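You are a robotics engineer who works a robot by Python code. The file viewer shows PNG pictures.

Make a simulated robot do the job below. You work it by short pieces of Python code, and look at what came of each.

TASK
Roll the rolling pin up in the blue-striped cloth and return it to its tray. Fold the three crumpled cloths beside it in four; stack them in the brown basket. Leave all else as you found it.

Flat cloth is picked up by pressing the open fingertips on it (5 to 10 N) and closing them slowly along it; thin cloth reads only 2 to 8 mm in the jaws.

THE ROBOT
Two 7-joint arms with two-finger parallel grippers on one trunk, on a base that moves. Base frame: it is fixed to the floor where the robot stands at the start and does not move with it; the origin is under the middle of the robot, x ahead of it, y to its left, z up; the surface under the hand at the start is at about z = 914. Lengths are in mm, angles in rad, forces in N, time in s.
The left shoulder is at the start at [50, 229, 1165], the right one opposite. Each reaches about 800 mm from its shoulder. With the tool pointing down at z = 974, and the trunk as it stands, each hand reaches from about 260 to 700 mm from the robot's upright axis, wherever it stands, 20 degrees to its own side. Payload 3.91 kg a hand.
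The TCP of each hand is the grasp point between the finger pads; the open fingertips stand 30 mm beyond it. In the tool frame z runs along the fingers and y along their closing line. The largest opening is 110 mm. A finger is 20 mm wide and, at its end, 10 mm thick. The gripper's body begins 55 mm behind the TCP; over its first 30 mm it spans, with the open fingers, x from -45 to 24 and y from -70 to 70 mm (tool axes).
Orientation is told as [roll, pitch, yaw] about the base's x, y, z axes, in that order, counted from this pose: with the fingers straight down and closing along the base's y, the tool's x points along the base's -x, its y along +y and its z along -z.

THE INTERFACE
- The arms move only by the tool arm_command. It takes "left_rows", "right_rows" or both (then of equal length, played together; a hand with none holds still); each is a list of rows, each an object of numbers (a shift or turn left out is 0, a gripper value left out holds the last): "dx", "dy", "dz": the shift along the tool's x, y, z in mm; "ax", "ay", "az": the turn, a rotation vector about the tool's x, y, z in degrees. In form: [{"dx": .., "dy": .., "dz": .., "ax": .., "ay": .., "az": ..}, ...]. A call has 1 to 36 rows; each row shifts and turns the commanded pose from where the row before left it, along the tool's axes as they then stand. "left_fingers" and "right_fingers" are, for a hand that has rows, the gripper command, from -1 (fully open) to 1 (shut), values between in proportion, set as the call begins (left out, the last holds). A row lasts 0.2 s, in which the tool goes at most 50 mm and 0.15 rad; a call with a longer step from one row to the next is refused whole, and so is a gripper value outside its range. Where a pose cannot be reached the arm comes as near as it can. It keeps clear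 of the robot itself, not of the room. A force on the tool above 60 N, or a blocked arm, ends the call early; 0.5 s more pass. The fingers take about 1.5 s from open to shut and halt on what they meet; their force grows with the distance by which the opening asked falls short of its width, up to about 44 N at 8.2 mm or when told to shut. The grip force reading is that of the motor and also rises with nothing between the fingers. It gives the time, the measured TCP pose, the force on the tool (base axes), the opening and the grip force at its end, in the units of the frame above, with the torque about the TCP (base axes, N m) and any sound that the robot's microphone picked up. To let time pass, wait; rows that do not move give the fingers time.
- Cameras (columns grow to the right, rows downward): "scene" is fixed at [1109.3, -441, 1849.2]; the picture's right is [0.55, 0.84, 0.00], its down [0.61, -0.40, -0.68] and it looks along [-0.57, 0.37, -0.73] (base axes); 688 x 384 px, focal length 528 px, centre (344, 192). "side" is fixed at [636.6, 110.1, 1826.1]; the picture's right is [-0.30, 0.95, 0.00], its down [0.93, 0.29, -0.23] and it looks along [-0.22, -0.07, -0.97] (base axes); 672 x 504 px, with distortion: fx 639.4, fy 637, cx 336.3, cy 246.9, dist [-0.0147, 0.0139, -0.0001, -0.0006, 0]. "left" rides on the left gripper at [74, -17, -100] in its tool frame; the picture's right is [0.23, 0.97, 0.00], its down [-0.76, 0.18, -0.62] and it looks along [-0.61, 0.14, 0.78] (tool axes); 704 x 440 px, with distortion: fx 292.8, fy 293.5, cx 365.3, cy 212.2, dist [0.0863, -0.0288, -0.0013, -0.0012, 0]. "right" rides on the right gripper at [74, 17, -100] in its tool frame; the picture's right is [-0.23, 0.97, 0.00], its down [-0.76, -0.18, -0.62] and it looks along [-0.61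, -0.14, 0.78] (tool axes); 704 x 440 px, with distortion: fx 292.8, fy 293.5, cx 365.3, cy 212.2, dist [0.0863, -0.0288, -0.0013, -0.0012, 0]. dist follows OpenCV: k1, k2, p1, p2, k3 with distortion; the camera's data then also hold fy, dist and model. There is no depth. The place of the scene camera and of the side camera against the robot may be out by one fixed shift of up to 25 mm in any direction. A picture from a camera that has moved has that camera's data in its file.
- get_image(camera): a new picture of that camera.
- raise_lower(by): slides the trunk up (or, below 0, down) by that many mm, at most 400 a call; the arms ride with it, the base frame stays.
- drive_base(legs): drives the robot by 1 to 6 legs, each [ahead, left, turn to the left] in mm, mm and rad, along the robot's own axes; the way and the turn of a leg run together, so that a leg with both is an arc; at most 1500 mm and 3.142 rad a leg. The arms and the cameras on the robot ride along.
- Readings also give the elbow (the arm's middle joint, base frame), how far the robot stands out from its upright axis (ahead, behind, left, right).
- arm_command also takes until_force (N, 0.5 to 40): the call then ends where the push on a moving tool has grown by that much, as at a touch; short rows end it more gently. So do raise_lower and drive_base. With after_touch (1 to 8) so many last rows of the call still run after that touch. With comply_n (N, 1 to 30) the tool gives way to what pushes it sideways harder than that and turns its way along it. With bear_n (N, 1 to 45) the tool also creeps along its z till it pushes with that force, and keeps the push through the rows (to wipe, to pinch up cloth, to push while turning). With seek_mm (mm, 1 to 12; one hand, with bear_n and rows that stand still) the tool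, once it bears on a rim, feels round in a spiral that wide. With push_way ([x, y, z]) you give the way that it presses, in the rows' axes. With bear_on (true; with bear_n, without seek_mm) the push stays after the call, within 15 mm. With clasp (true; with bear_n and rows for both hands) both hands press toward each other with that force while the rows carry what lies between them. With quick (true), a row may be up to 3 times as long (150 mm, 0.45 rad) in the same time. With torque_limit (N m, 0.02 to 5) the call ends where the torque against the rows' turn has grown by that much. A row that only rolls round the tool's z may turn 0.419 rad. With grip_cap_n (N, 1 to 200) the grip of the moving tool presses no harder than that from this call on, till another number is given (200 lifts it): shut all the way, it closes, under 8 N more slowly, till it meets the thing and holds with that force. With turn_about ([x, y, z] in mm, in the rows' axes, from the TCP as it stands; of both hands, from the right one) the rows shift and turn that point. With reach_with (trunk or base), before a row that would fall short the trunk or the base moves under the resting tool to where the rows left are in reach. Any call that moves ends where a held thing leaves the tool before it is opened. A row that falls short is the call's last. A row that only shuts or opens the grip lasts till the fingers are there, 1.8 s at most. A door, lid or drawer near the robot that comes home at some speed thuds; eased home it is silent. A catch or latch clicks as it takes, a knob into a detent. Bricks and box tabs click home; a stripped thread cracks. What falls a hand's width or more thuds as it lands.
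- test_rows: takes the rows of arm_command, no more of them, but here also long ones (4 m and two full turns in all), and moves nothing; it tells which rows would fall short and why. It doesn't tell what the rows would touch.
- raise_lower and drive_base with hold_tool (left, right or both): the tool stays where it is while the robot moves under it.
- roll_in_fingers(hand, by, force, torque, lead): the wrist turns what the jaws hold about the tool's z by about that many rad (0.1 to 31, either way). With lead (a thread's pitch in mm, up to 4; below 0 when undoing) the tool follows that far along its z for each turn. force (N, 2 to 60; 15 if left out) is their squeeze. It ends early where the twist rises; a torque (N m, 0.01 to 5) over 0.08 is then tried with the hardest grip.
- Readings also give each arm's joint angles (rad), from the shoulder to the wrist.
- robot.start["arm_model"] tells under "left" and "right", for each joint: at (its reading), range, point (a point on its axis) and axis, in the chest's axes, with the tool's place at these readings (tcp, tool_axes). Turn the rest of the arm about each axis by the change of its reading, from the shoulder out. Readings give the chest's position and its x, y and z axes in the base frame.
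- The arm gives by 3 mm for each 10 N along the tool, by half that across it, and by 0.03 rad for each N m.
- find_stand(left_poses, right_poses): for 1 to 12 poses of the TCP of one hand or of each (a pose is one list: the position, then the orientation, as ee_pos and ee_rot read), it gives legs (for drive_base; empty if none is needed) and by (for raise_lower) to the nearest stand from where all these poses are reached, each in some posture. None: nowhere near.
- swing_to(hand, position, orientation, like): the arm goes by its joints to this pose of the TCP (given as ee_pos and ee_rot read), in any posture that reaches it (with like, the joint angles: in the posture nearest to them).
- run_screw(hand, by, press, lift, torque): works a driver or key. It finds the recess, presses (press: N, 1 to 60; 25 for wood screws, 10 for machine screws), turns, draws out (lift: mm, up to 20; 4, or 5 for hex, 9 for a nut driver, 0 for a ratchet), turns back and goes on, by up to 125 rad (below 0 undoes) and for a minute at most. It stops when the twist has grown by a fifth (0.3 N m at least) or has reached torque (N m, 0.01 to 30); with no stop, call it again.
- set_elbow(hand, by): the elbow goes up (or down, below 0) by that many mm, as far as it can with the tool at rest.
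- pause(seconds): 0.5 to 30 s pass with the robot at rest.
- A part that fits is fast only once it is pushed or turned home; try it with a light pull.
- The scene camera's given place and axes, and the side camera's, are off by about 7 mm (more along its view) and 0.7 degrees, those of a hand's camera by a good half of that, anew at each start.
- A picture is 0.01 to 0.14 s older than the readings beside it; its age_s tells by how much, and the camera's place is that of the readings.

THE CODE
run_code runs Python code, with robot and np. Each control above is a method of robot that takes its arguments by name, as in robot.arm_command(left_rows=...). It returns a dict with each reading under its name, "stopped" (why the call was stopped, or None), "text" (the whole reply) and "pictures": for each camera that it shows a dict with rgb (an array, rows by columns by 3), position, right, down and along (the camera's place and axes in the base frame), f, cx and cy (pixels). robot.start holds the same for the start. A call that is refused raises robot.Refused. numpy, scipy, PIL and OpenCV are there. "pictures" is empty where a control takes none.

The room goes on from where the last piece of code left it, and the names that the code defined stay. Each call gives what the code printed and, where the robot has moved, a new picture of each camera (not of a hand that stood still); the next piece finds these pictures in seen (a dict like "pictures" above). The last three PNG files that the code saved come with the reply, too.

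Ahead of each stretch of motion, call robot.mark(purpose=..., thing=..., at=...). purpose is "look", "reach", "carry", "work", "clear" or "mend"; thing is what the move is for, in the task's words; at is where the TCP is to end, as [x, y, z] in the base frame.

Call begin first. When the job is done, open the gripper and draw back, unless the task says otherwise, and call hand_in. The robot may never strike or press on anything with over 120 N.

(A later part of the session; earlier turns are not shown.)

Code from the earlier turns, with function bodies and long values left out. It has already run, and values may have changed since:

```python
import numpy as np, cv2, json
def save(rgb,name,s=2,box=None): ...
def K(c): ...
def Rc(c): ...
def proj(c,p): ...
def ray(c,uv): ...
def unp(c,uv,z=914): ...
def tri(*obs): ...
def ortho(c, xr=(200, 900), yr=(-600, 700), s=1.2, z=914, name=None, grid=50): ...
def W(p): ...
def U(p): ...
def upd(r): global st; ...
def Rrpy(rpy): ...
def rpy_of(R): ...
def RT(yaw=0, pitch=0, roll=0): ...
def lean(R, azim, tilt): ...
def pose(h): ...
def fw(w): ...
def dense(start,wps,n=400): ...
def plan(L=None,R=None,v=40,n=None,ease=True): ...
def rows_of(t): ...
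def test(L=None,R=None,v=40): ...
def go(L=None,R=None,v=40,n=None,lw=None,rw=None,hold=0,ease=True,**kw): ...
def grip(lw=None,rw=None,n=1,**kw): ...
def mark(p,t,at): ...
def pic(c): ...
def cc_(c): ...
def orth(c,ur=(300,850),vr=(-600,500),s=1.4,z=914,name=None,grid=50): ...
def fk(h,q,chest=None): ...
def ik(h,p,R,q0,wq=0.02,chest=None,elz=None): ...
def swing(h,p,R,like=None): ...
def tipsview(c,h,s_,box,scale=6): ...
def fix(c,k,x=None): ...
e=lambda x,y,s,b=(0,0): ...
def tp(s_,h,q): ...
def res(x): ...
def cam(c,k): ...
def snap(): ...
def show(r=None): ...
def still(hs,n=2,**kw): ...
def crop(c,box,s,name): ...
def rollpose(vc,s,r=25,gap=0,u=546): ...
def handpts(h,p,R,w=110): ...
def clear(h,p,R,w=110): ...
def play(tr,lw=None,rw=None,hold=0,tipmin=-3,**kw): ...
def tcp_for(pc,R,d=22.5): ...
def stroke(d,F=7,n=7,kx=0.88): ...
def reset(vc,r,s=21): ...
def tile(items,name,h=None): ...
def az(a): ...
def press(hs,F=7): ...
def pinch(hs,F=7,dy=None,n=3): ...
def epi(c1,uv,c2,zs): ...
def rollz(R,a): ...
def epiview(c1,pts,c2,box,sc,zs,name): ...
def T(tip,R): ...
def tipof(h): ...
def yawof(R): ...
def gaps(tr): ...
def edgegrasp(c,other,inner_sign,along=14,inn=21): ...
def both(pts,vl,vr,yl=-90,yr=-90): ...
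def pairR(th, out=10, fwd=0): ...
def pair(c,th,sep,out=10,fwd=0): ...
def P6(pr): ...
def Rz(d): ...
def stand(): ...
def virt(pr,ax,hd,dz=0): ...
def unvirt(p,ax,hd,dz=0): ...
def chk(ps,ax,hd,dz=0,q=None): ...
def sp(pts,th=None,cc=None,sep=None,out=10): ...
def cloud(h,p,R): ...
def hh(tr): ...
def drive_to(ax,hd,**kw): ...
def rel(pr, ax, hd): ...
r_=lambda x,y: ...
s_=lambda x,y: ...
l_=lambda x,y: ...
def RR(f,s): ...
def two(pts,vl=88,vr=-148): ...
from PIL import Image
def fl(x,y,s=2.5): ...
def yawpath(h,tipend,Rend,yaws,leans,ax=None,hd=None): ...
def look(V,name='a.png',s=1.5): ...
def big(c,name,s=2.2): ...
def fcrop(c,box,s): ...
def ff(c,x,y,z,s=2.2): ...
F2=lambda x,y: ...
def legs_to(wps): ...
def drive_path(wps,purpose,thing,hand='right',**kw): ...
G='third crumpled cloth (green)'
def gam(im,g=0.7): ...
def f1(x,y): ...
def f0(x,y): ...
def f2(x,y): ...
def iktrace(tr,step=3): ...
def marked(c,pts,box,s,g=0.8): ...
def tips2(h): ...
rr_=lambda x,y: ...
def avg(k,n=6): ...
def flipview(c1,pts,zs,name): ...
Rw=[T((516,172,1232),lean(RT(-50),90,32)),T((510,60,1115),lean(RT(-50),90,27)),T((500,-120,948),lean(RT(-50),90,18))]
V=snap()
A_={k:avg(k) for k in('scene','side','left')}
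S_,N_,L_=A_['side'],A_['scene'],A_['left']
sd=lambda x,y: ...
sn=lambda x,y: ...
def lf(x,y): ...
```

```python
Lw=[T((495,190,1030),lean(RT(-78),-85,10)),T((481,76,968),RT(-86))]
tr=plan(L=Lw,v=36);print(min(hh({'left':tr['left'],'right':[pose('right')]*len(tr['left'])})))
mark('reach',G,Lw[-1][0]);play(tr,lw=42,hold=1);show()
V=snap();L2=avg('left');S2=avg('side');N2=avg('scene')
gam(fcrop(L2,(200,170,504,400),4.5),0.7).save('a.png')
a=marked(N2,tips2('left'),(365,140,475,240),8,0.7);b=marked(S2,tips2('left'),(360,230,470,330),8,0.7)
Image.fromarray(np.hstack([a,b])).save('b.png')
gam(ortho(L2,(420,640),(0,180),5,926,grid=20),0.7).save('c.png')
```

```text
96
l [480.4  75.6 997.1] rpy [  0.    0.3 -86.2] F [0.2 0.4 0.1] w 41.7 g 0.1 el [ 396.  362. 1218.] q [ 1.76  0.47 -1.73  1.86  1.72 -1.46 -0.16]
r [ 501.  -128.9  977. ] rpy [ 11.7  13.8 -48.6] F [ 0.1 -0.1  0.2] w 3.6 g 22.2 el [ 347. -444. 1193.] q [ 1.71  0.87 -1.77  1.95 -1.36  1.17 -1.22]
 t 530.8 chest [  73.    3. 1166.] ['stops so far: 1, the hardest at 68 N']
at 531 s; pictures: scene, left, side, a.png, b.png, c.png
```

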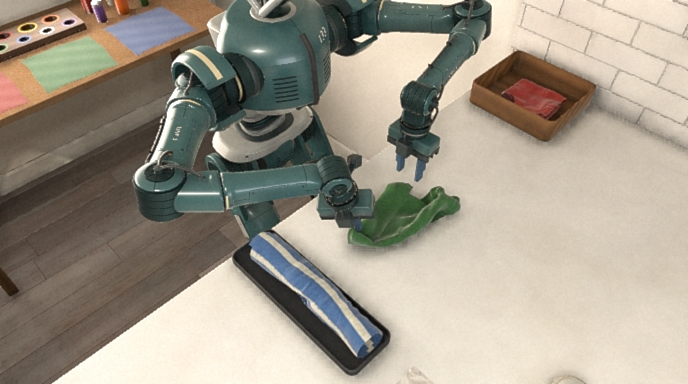

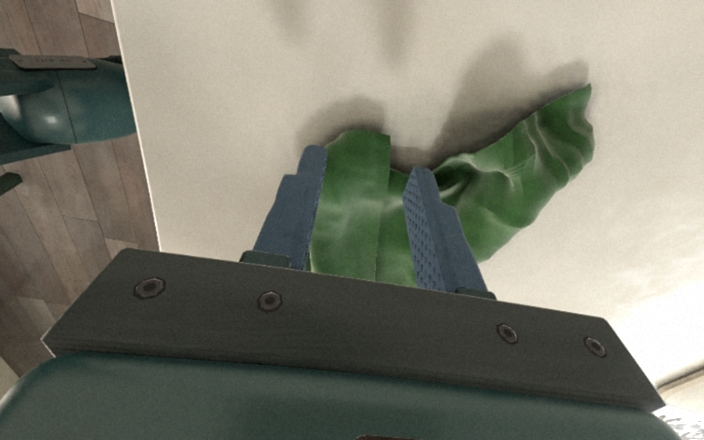

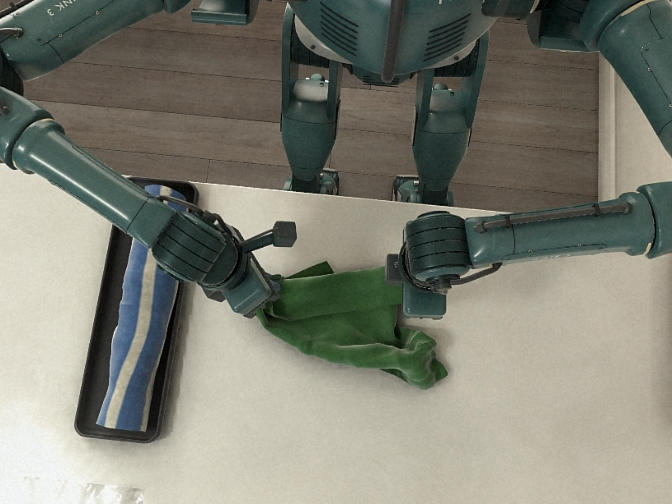

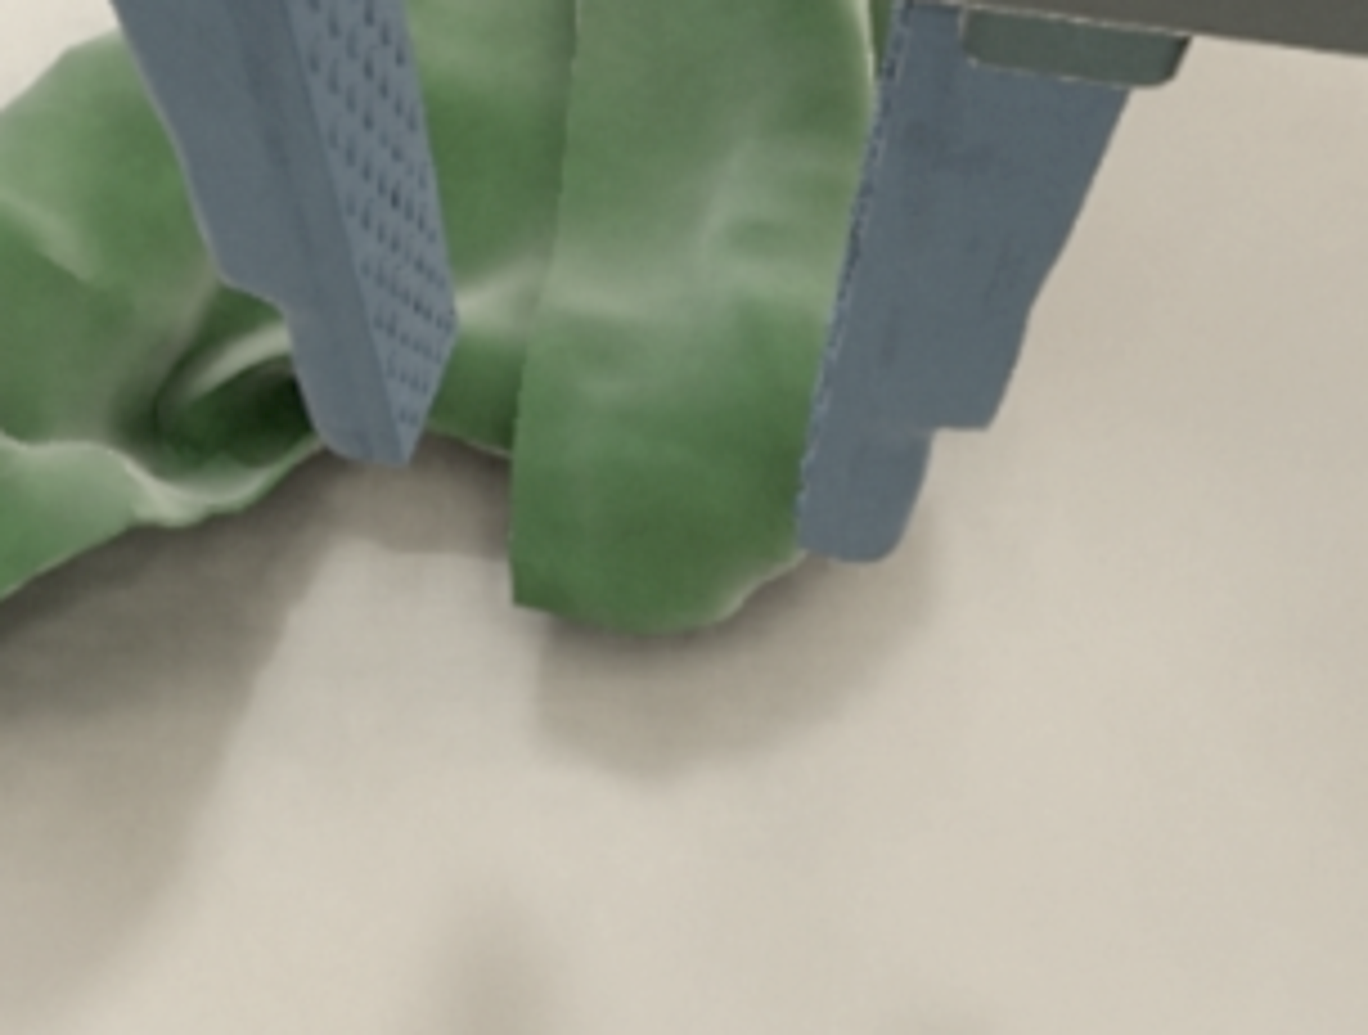

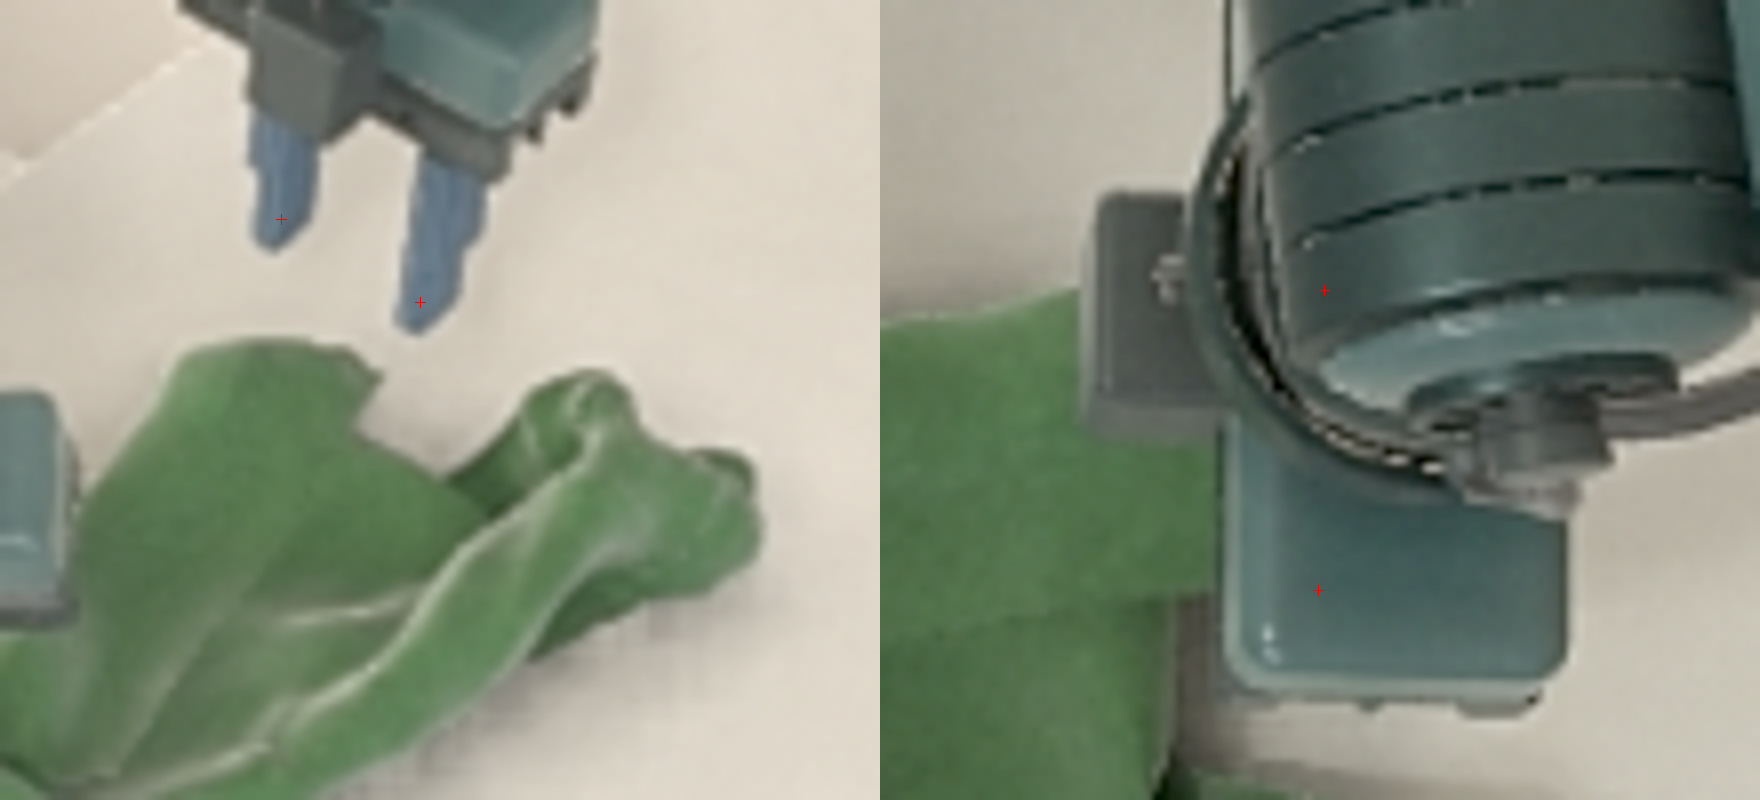

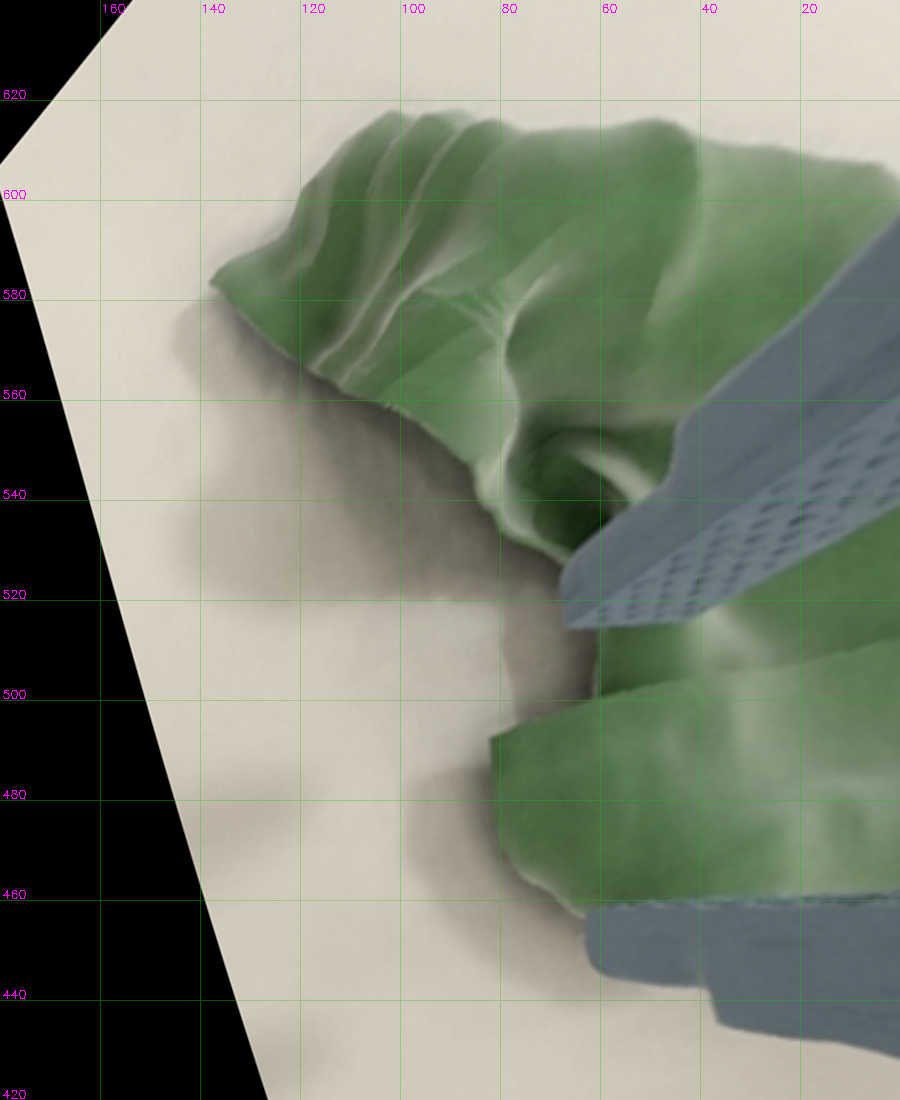

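```python
Rl=RT(-81)
Lw=[T((478,72,919),Rl)]
mark('reach',G,Lw[-1][0]);go(L=Lw,n=4);
mark('work',G,Lw[-1][0]);pinch(['left'],5)
V=snap();gam(fcrop(V['left'],(200,170,504,400),4.5),0.7).save('a.png')
tile([(V['scene'],(330,140,480,260),8)],'b.png')
```

```text
l [477.8  72.9 943.4] rpy [ -0.1  -0.1 -81.2] F [0.  0.7 5.2] w 41.7 g 0.2 el [ 401.  359. 1189.] q [ 1.66  0.45 -1.78  1.86  1.61 -1.38 -0.04]
r [ 500.8 -128.9  977. ] rpy [ 11.7  13.8 -48.6] F [-0.  -0.1  0.2] w 3.6 g 21.7 el [ 347. -444. 1193.] q [ 1.71  0.87 -1.77  1.95 -1.36  1.17 -1.21]
 t 533.4 chest [  73.    3. 1166.] ['stops so far: 1, the hardest at 68 N']
l [476.4  72.  943.4] rpy [ -0.2   0.  -80.9] F [-4.  -0.4  5.1] w 2.7 g 21.5 el [ 401.  357. 1189.] q [ 1.66  0.45 -1.78  1.86  1.61 -1.38 -0.04]
r [ 500.5 -129.1  977.2] rpy [ 11.7  13.8 -48.6] F [-0.2  0.2 -0.2] w 3.6 g 22.1 el [ 347. -444. 1193.] q [ 1.71  0.87 -1.77  1.95 -1.36  1.17 -1.22]
 t 536.4 chest [  72.    3. 1166.] ['stops so far: 1, the hardest at 68 N']
at 536 s; pictures: scene, left, side, a.png, b.png
```

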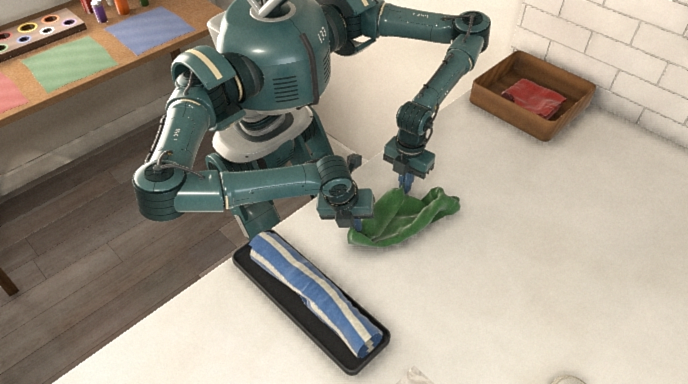

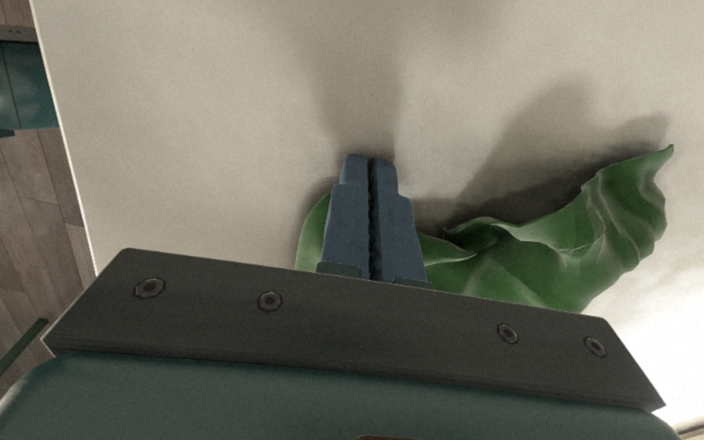

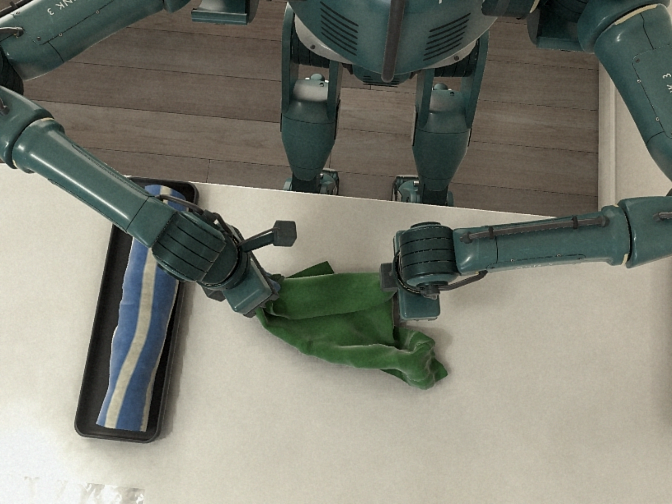

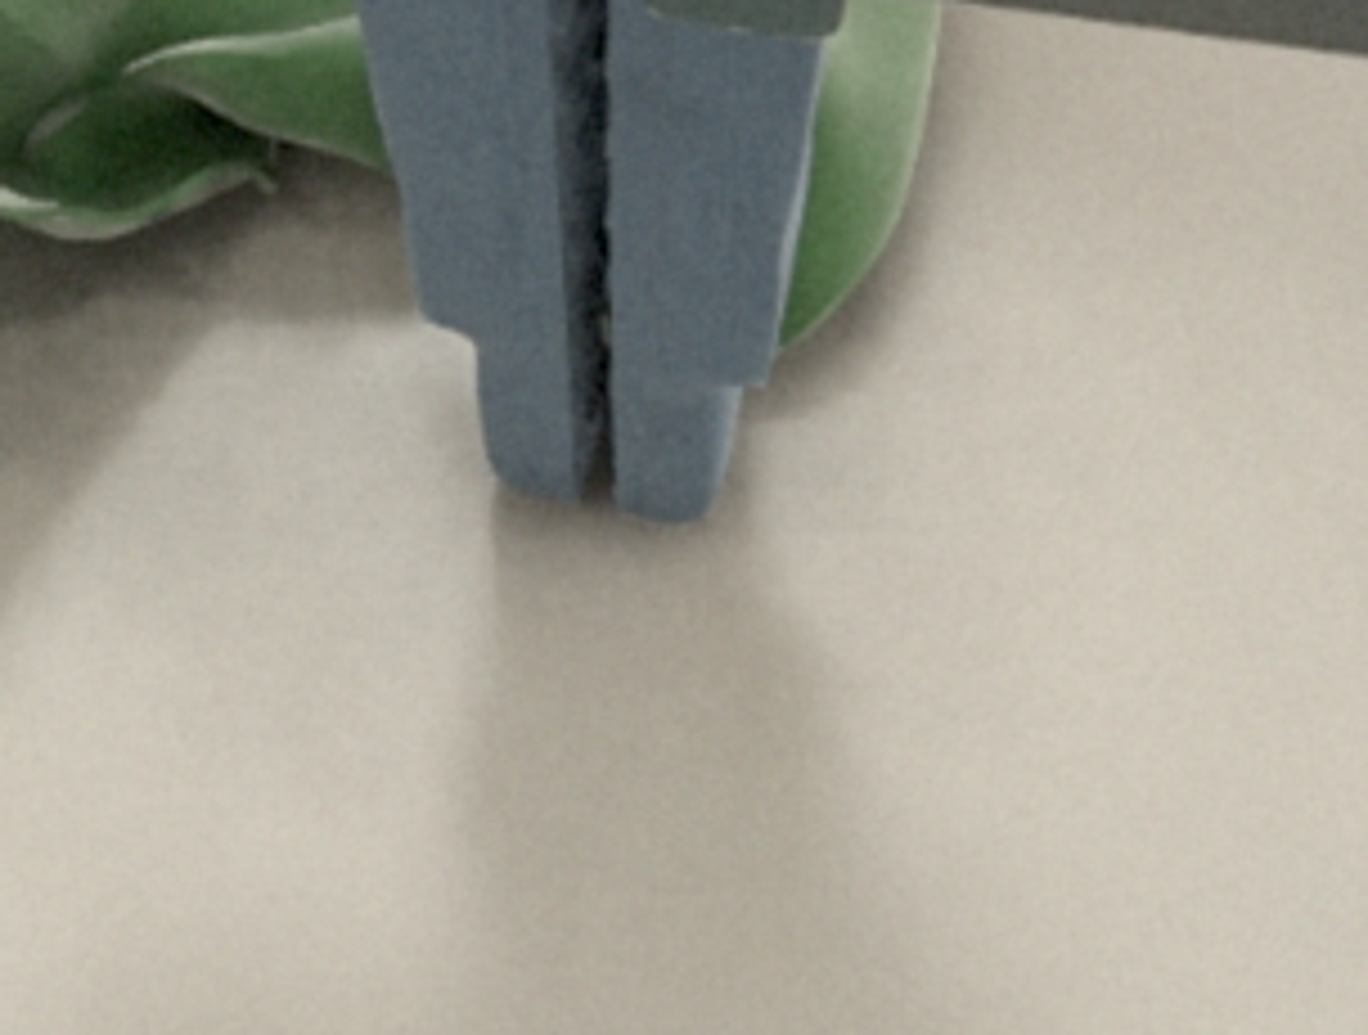

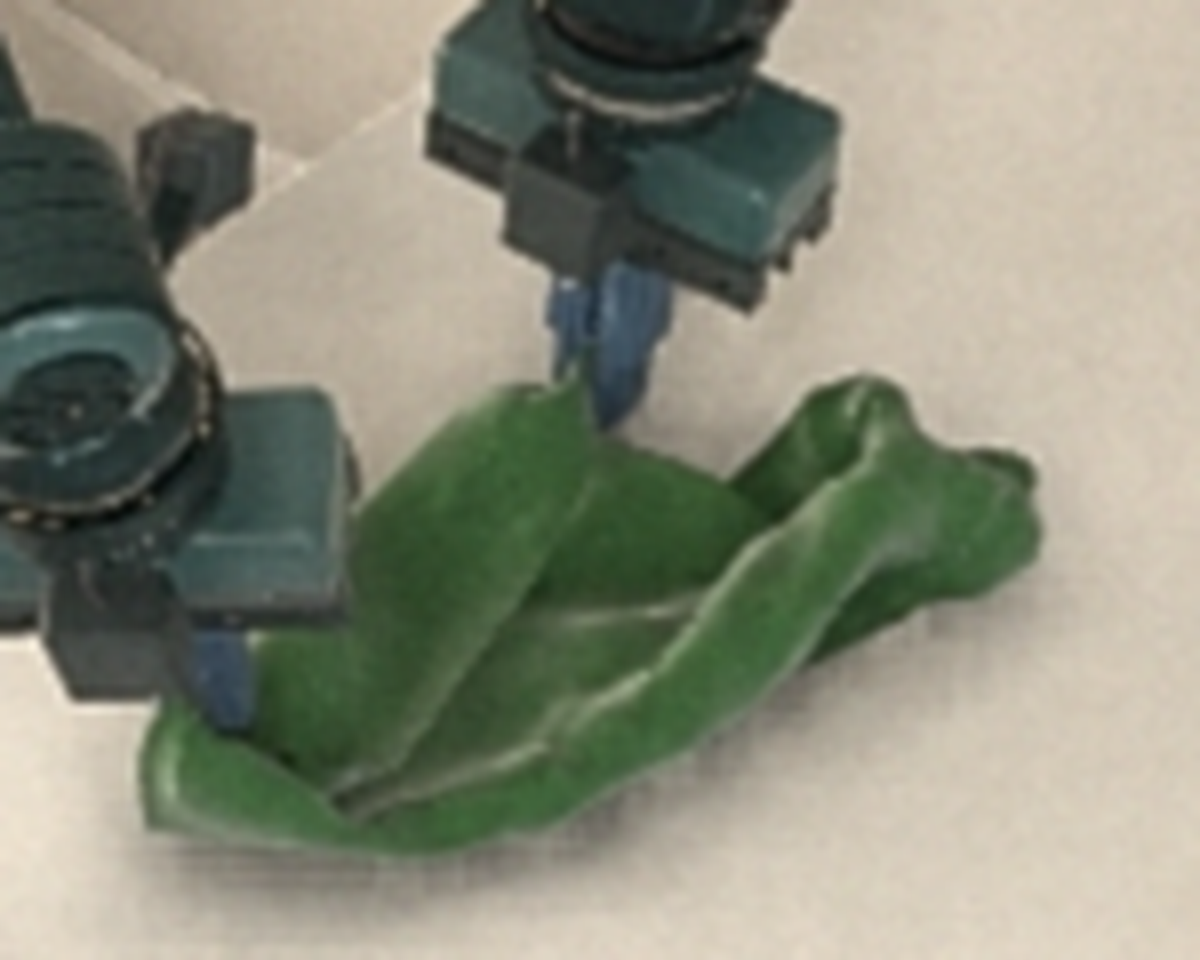

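```python
Lw=[T((490,85,1000),RT(-84)),T((560,110,1130),lean(RT(-90),0,8)),T((630,118,1235),lean(RT(-90),0,20))]
Rw=[T((505,-118,1020),lean(RT(-35),90,16)),T((563,-108,1135),lean(RT(-5),60,17)),T((630,-108,1235),lean(RT(20),25,24))]
tr=plan(Lw,Rw,32);iktrace(tr,5);print(hh(tr),gaps(tr));r=test(Lw,Rw,32)
if 'every row' in r['text'] and min(hh(tr))>15:
    mark('work',G,Lw[-1][0]);play(tr,hold=2);show()
V=snap();tile([(V['scene'],(330,30,560,280),4),(V['side'],(190,230,500,480),3)],'a.png')
```

```text
0 | [ 1.66  0.45 -1.78  1.86  1.61 -1.38 -0.04] 0.0 0.0 el[ 400.  357. 1189.] p[476.  72. 943.] | [ 1.71  0.87 -1.77  1.95 -1.36  1.17 -1.22] 0.0 0.0 el[ 347. -443. 1193.] p[ 501. -129.  977.]
5 | [ 1.84  0.5  -1.64  1.8   1.79 -1.57 -0.22] 0.0 0.0 el[ 385.  370. 1240.] p[ 498.   90. 1056.] | [ 1.86  0.81 -1.65  1.88 -1.24  1.39 -1.54] 0.0 0.0 el[ 350. -432. 1230.] p[ 510. -125. 1072.]
10 | [ 1.98  0.47 -1.57  1.55  1.81 -1.7  -0.5 ] 0.0 0.0 el[ 376.  361. 1280.] p[ 554.  110. 1156.] | [ 1.96  0.69 -1.55  1.65 -1.23  1.52 -2.01] 0.0 0.0 el[ 364. -402. 1263.] p[ 557. -116. 1160.]
15 | [ 2.1   0.37 -1.55  1.25  1.74 -1.73 -0.69] 0.0 0.0 el[ 370.  332. 1316.] p[ 607.  118. 1245.] | [ 2.09  0.54 -1.52  1.39 -1.33  1.6  -2.48] 0.0 0.0 el[ 370. -362. 1303.] p[ 607. -113. 1244.]
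17 | [ 2.12  0.34 -1.55  1.17  1.72 -1.72 -0.74] 0.0 0.0 el[ 369.  323. 1323.] p[ 620.  118. 1263.] | [ 2.11  0.51 -1.52  1.32 -1.36  1.6  -2.61] 0.0 0.0 el[ 371. -353. 1310.] p[ 619. -113. 1262.]
[91, 93, 98, 104, 109, 114, 116, 117, 119, 122, 125, 126, 127, 124, 122, 120, 118, 117] [197, 197, 200, 202, 205, 208, 210, 212, 215, 216, 218, 220, 221, 223, 224, 225, 226, 226]
every row is in reach
l [ 619.9  119.7 1262.6] rpy [ 20.3  -0.3 -90.1] F [-0.1 -0.1 -0.1] w 2.6 g 21.6 el [ 370.  326. 1321.] q [ 2.12  0.35 -1.54  1.19  1.71 -1.72 -0.74]
r [ 618.  -112.7 1262.6] rpy [  2.1 -23.9  19.7] F [-0.6  0.  -0.2] w 3.5 g 22.1 el [ 372. -353. 1309.] q [ 2.1   0.51 -1.51  1.32 -1.37  1.61 -2.6 ]
 t 540.3 chest [  73.    3. 1166.] ['stops so far: 1, the hardest at 68 N']
at 541 s; pictures: scene, right, left, side, a.png
```

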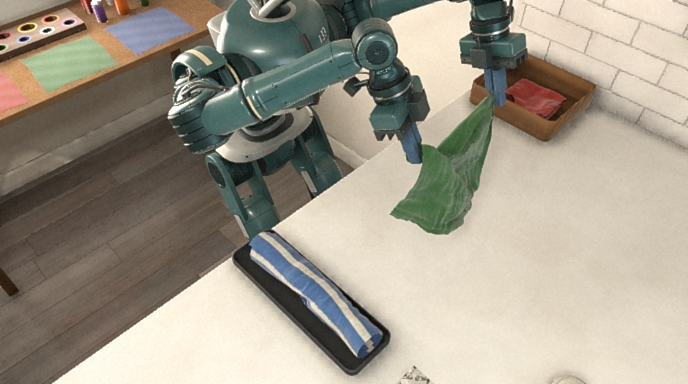

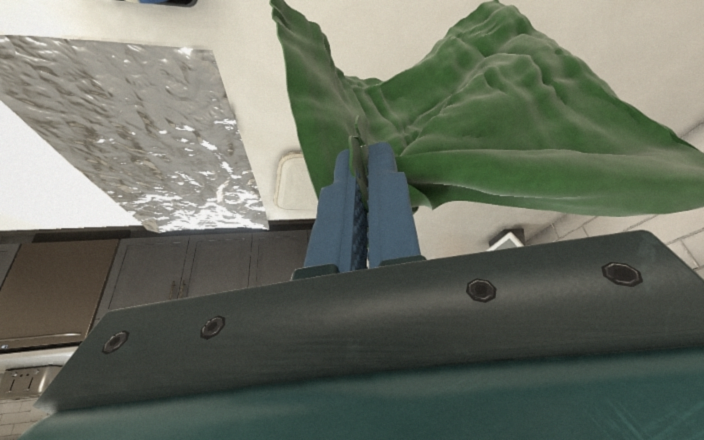

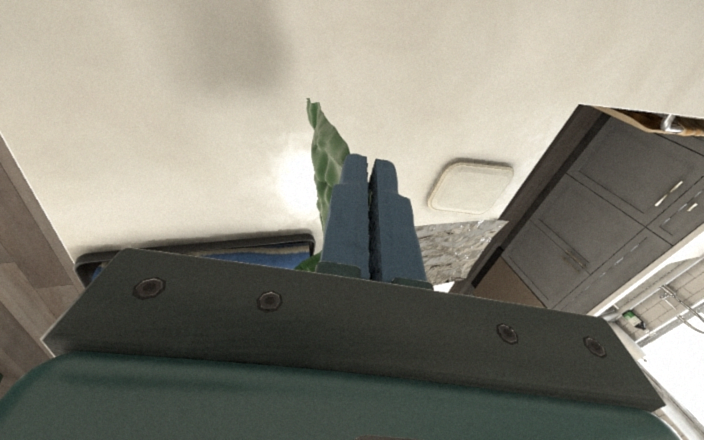

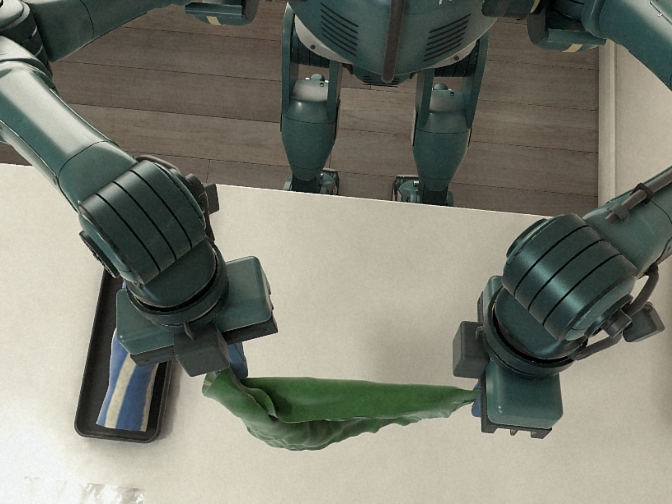

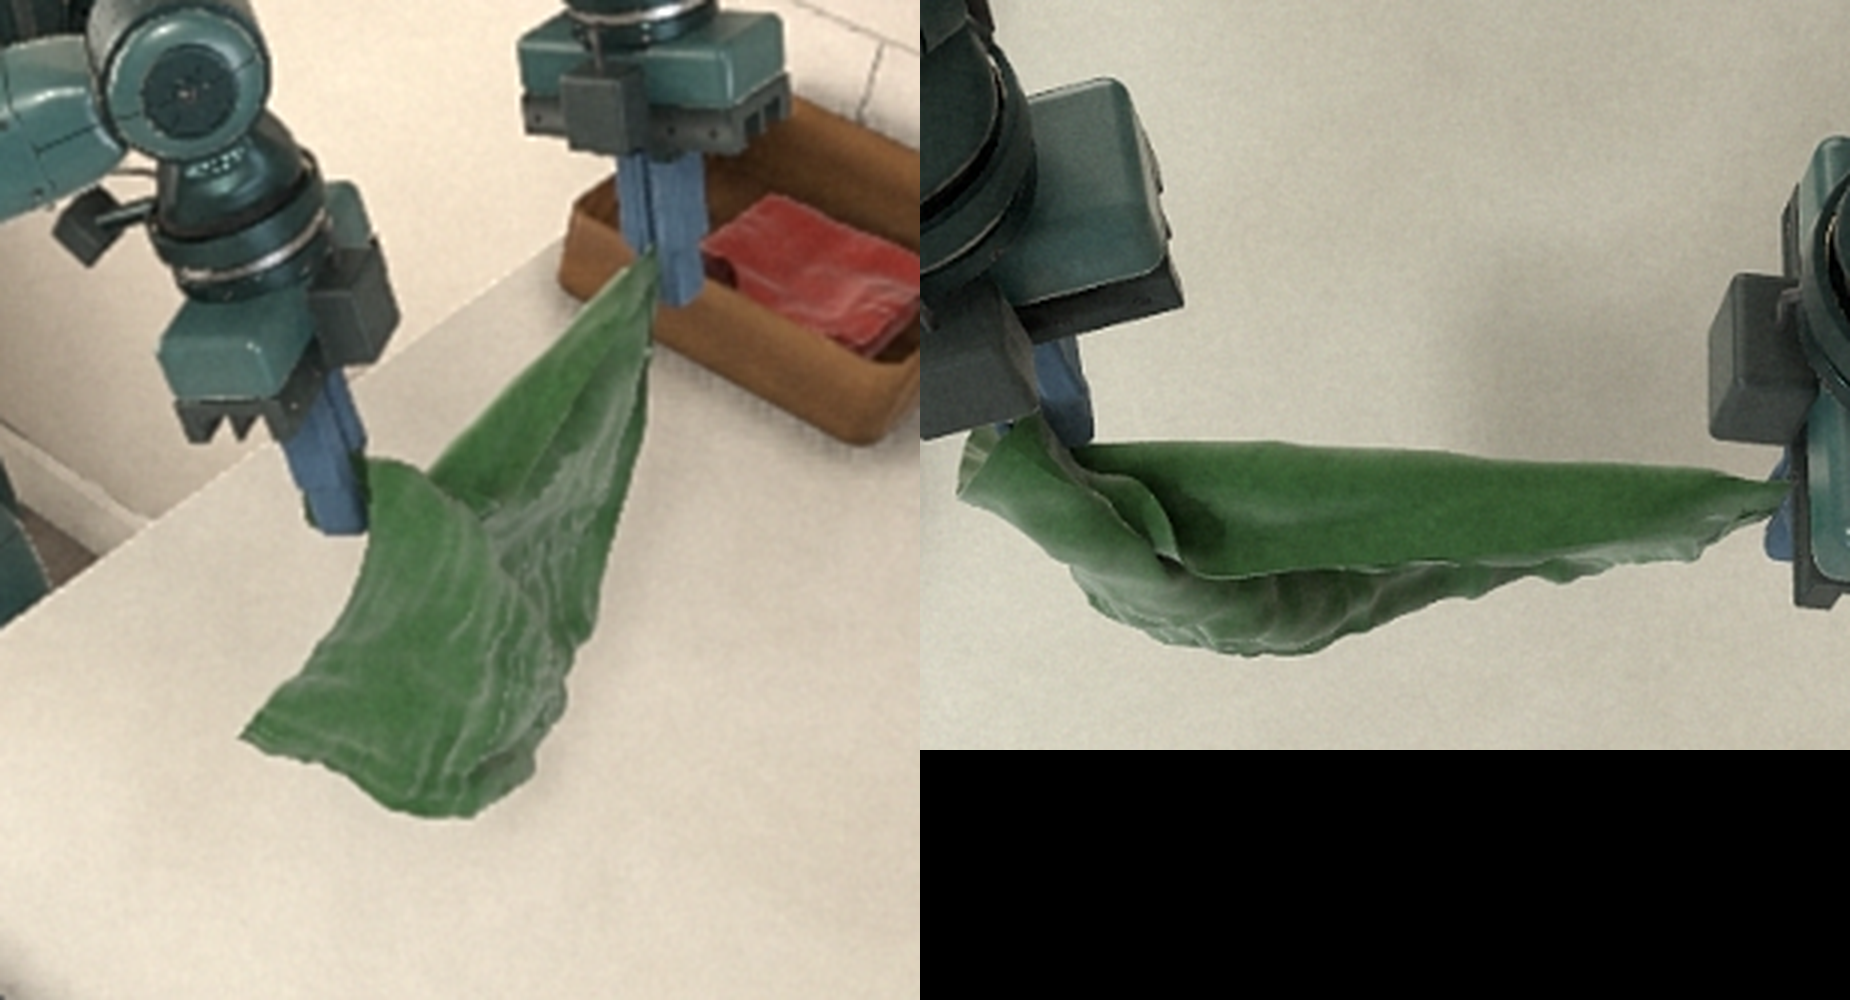

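```python
print('C',tri((V['left'],(308,99)),(V['right'],(495,1))))
print('B',tri((V['scene'],(389.5,213.8)),(V['right'],(272,-2))))
for z in (960,980,1000,1020): print(z,unp(V['scene'],[(447,234),(463,223),(478,188),(430,232)],z).round().tolist())
print(np.round(proj(V['scene'],tri((V['left'],(308,99)),(V['right'],(495,1)))[0])))
gam(Image.fromarray(V['right']['rgb']).crop((240,0,704,240)).resize((1392,720),Image.BICUBIC),0.75).save('a.png')
gam(Image.fromarray(V['scene']['rgb']).crop((380,90,500,245)).resize((840,1085),Image.BICUBIC),0.75).save('b.png')
```

```text
C (array([660.6,  63.3, 997.2]), [5.1, 5.1])
B (array([ 619.9, -152.9, 1120.2]), [2.2, 2.2])
960 [[657.0, 0.0, 960.0], [662.0, 50.0, 960.0], [622.0, 159.0, 960.0], [629.0, -22.0, 960.0]]
980 [[665.0, -14.0, 980.0], [670.0, 34.0, 980.0], [631.0, 141.0, 980.0], [637.0, -36.0, 980.0]]
1000 [[673.0, -29.0, 1000.0], [678.0, 18.0, 1000.0], [639.0, 123.0, 1000.0], [646.0, -50.0, 1000.0]]
1020 [[681.0, -43.0, 1020.0], [686.0, 3.0, 1020.0], [648.0, 105.0, 1020.0], [654.0, -64.0, 1020.0]]
[[469. 208.]]
at 541 s; pictures: a.png, b.png
```

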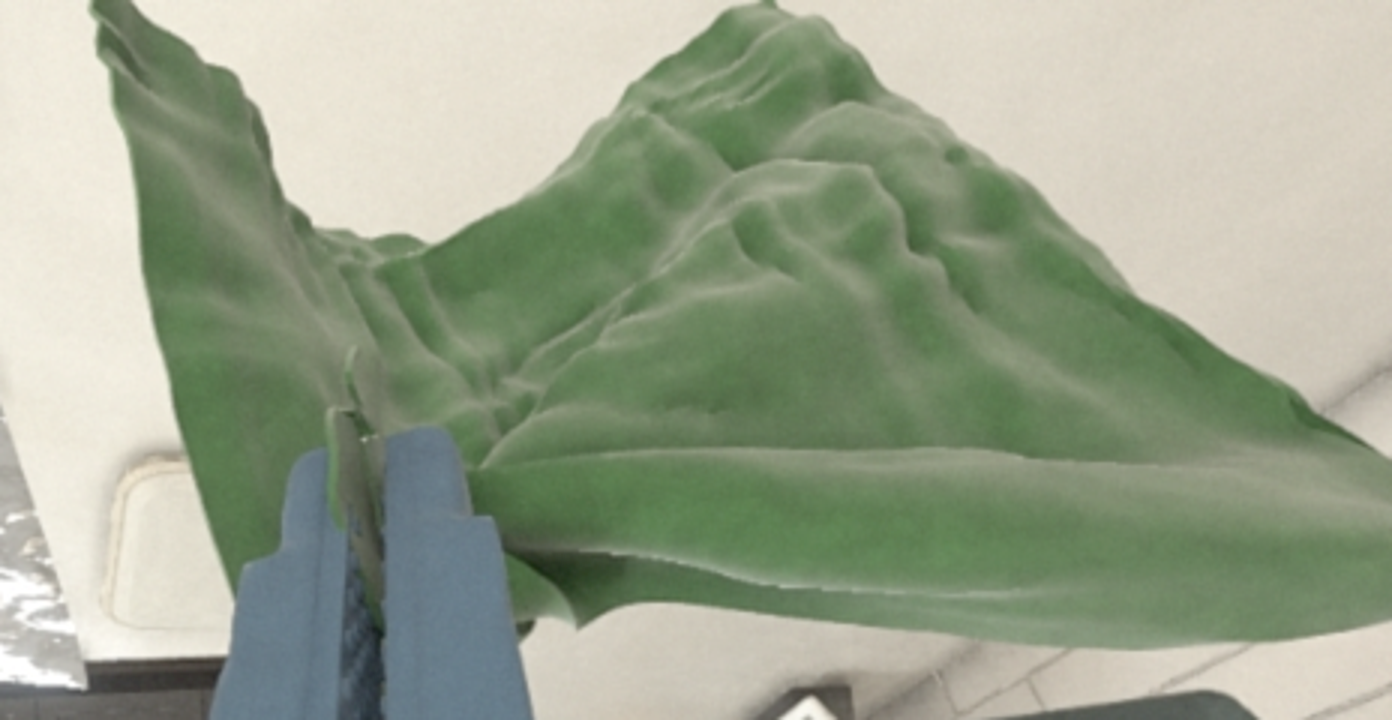

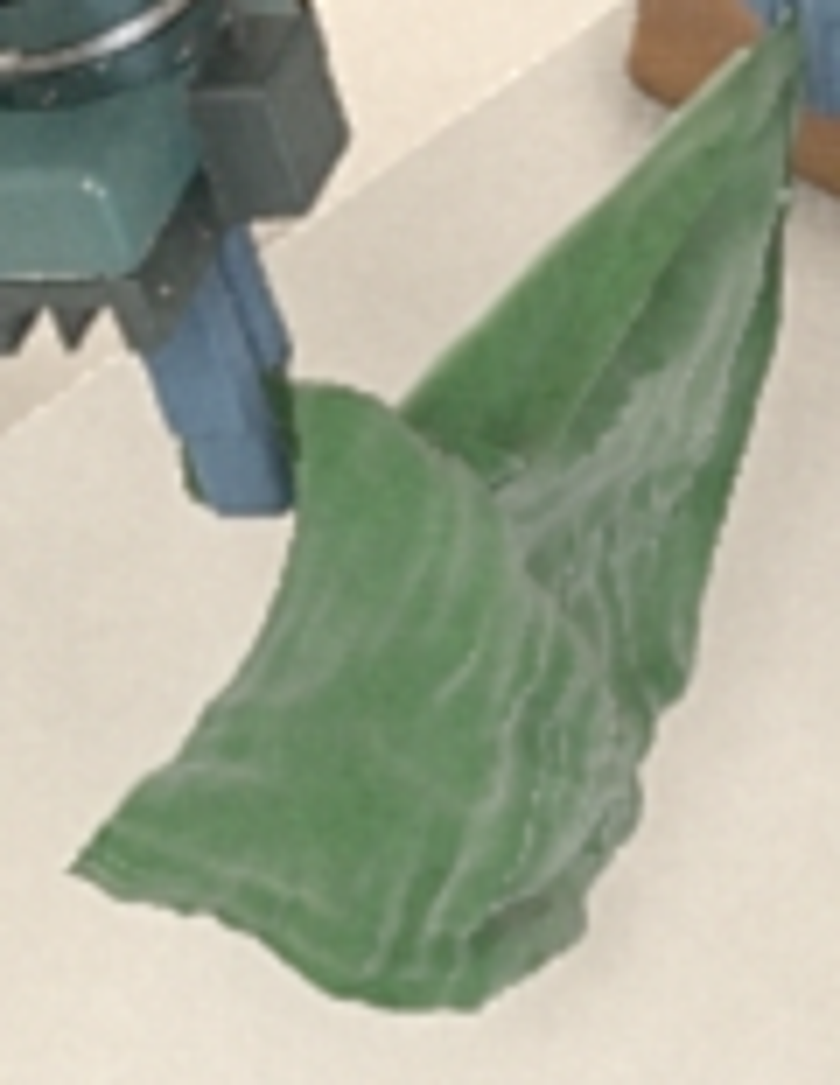

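```python
def bb(pts):
    return [T((u,118,z),lean(RT(-90),0,t)) for u,z,t in pts],[T((u,-108,z),lean(lean(RT(20),90,8),0,t)) for u,z,t in pts]
L1,R1=bb([(500,1222,10),(405,1180,2)])
L2_,R2_=bb([(432,1145,-1),(540,1045,-6),(668,942,-4)])
tr=plan(L1+L2_,R1+R2_,30);iktrace(tr,4);print(min(hh(tr)));r=test(L1+L2_,R1+R2_,30)
if 'every row' in r['text']:
    mark('work',G,L2_[-1][0]);go(L1,R1,v=34);go(L2_,R2_,v=28,hold=1);show()
V=snap();gam(ortho(V['side'],(350,750),(-250,250),2.6,920),0.8).save('a.png');tile([(V['scene'],(300,130,540,320),6)],'b.png')
```

```text
0 | [ 2.12  0.35 -1.54  1.19  1.71 -1.72 -0.74] 0.0 0.0 el[ 370.  326. 1321.] p[ 620.  120. 1263.] | [ 2.1   0.51 -1.51  1.32 -1.37  1.61 -2.6 ] 0.0 0.0 el[ 372. -353. 1309.] p[ 618. -113. 1263.]
4 | [ 2.17  0.47 -1.5   1.5   1.89 -1.82 -0.51] 0.0 0.0 el[ 350.  361. 1327.] p[ 529.  118. 1256.] | [ 2.16  0.61 -1.48  1.58 -1.2   1.73 -2.41] 0.0 0.0 el[ 352. -380. 1314.] p[ 528. -112. 1256.]
8 | [ 2.21  0.6  -1.47  1.89  2.17 -1.81 -0.21] 0.0 0.0 el[ 327.  397. 1325.] p[ 410.  118. 1221.] | [ 2.2   0.74 -1.45  1.96 -0.95  1.72 -2.13] 0.0 0.0 el[ 328. -414. 1310.] p[ 410. -112. 1221.]
12 | [ 2.02  0.57 -1.59  1.8   2.03 -1.72 -0.34] 0.0 0.0 el[ 358.  390. 1283.] p[ 468.  118. 1140.] | [ 2.    0.72 -1.57  1.87 -1.08  1.63 -2.26] 0.0 0.0 el[ 356. -408. 1269.] p[ 468. -112. 1140.]
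16 | [ 1.85  0.45 -1.69  1.47  1.9  -1.65 -0.58] 0.0 0.0 el[ 392.  357. 1242.] p[ 555.  118. 1065.] | [ 1.83  0.6  -1.66  1.56 -1.2   1.56 -2.5 ] 0.0 0.0 el[ 391. -376. 1232.] p[ 555. -112. 1065.]
20 | [ 1.69  0.26 -1.76  1.01  1.8  -1.56 -0.86] 0.0 0.0 el[ 419.  299. 1199.] p[644. 118. 992.] | [ 1.67  0.41 -1.72  1.12 -1.28  1.48 -2.77] 0.0 0.0 el[ 421. -323. 1193.] p[ 644. -112.  992.]
22 | [ 1.64  0.16 -1.77  0.8   1.79 -1.54 -0.97] 0.0 0.0 el[ 425.  271. 1183.] p[670. 118. 972.] | [ 1.63  0.33 -1.73  0.94 -1.29  1.47 -2.87] 0.0 0.0 el[ 429. -298. 1180.] p[ 670. -112.  972.]
113
every row is in reach
l [669.9 117.3 971.8] rpy [ -4.3  -0.1 -90. ] F [-0.1  0.   0. ] w 2.6 g 21.5 el [ 425.  270. 1181.] q [ 1.63  0.16 -1.74  0.79  1.77 -1.56 -0.97]
r [ 669.6 -111.3  971. ] rpy [ 8.7  1.2 19.9] F [-0.2 -0.2 -0.3] w 3.5 g 22.1 el [ 430. -299. 1174.] q [ 1.6   0.33 -1.67  0.94 -1.34  1.49 -2.86]
 t 547.0 chest [  73.    3. 1167.] ['stops so far: 1, the hardest at 68 N']
at 547 s; pictures: scene, right, left, side, a.png, b.png
```

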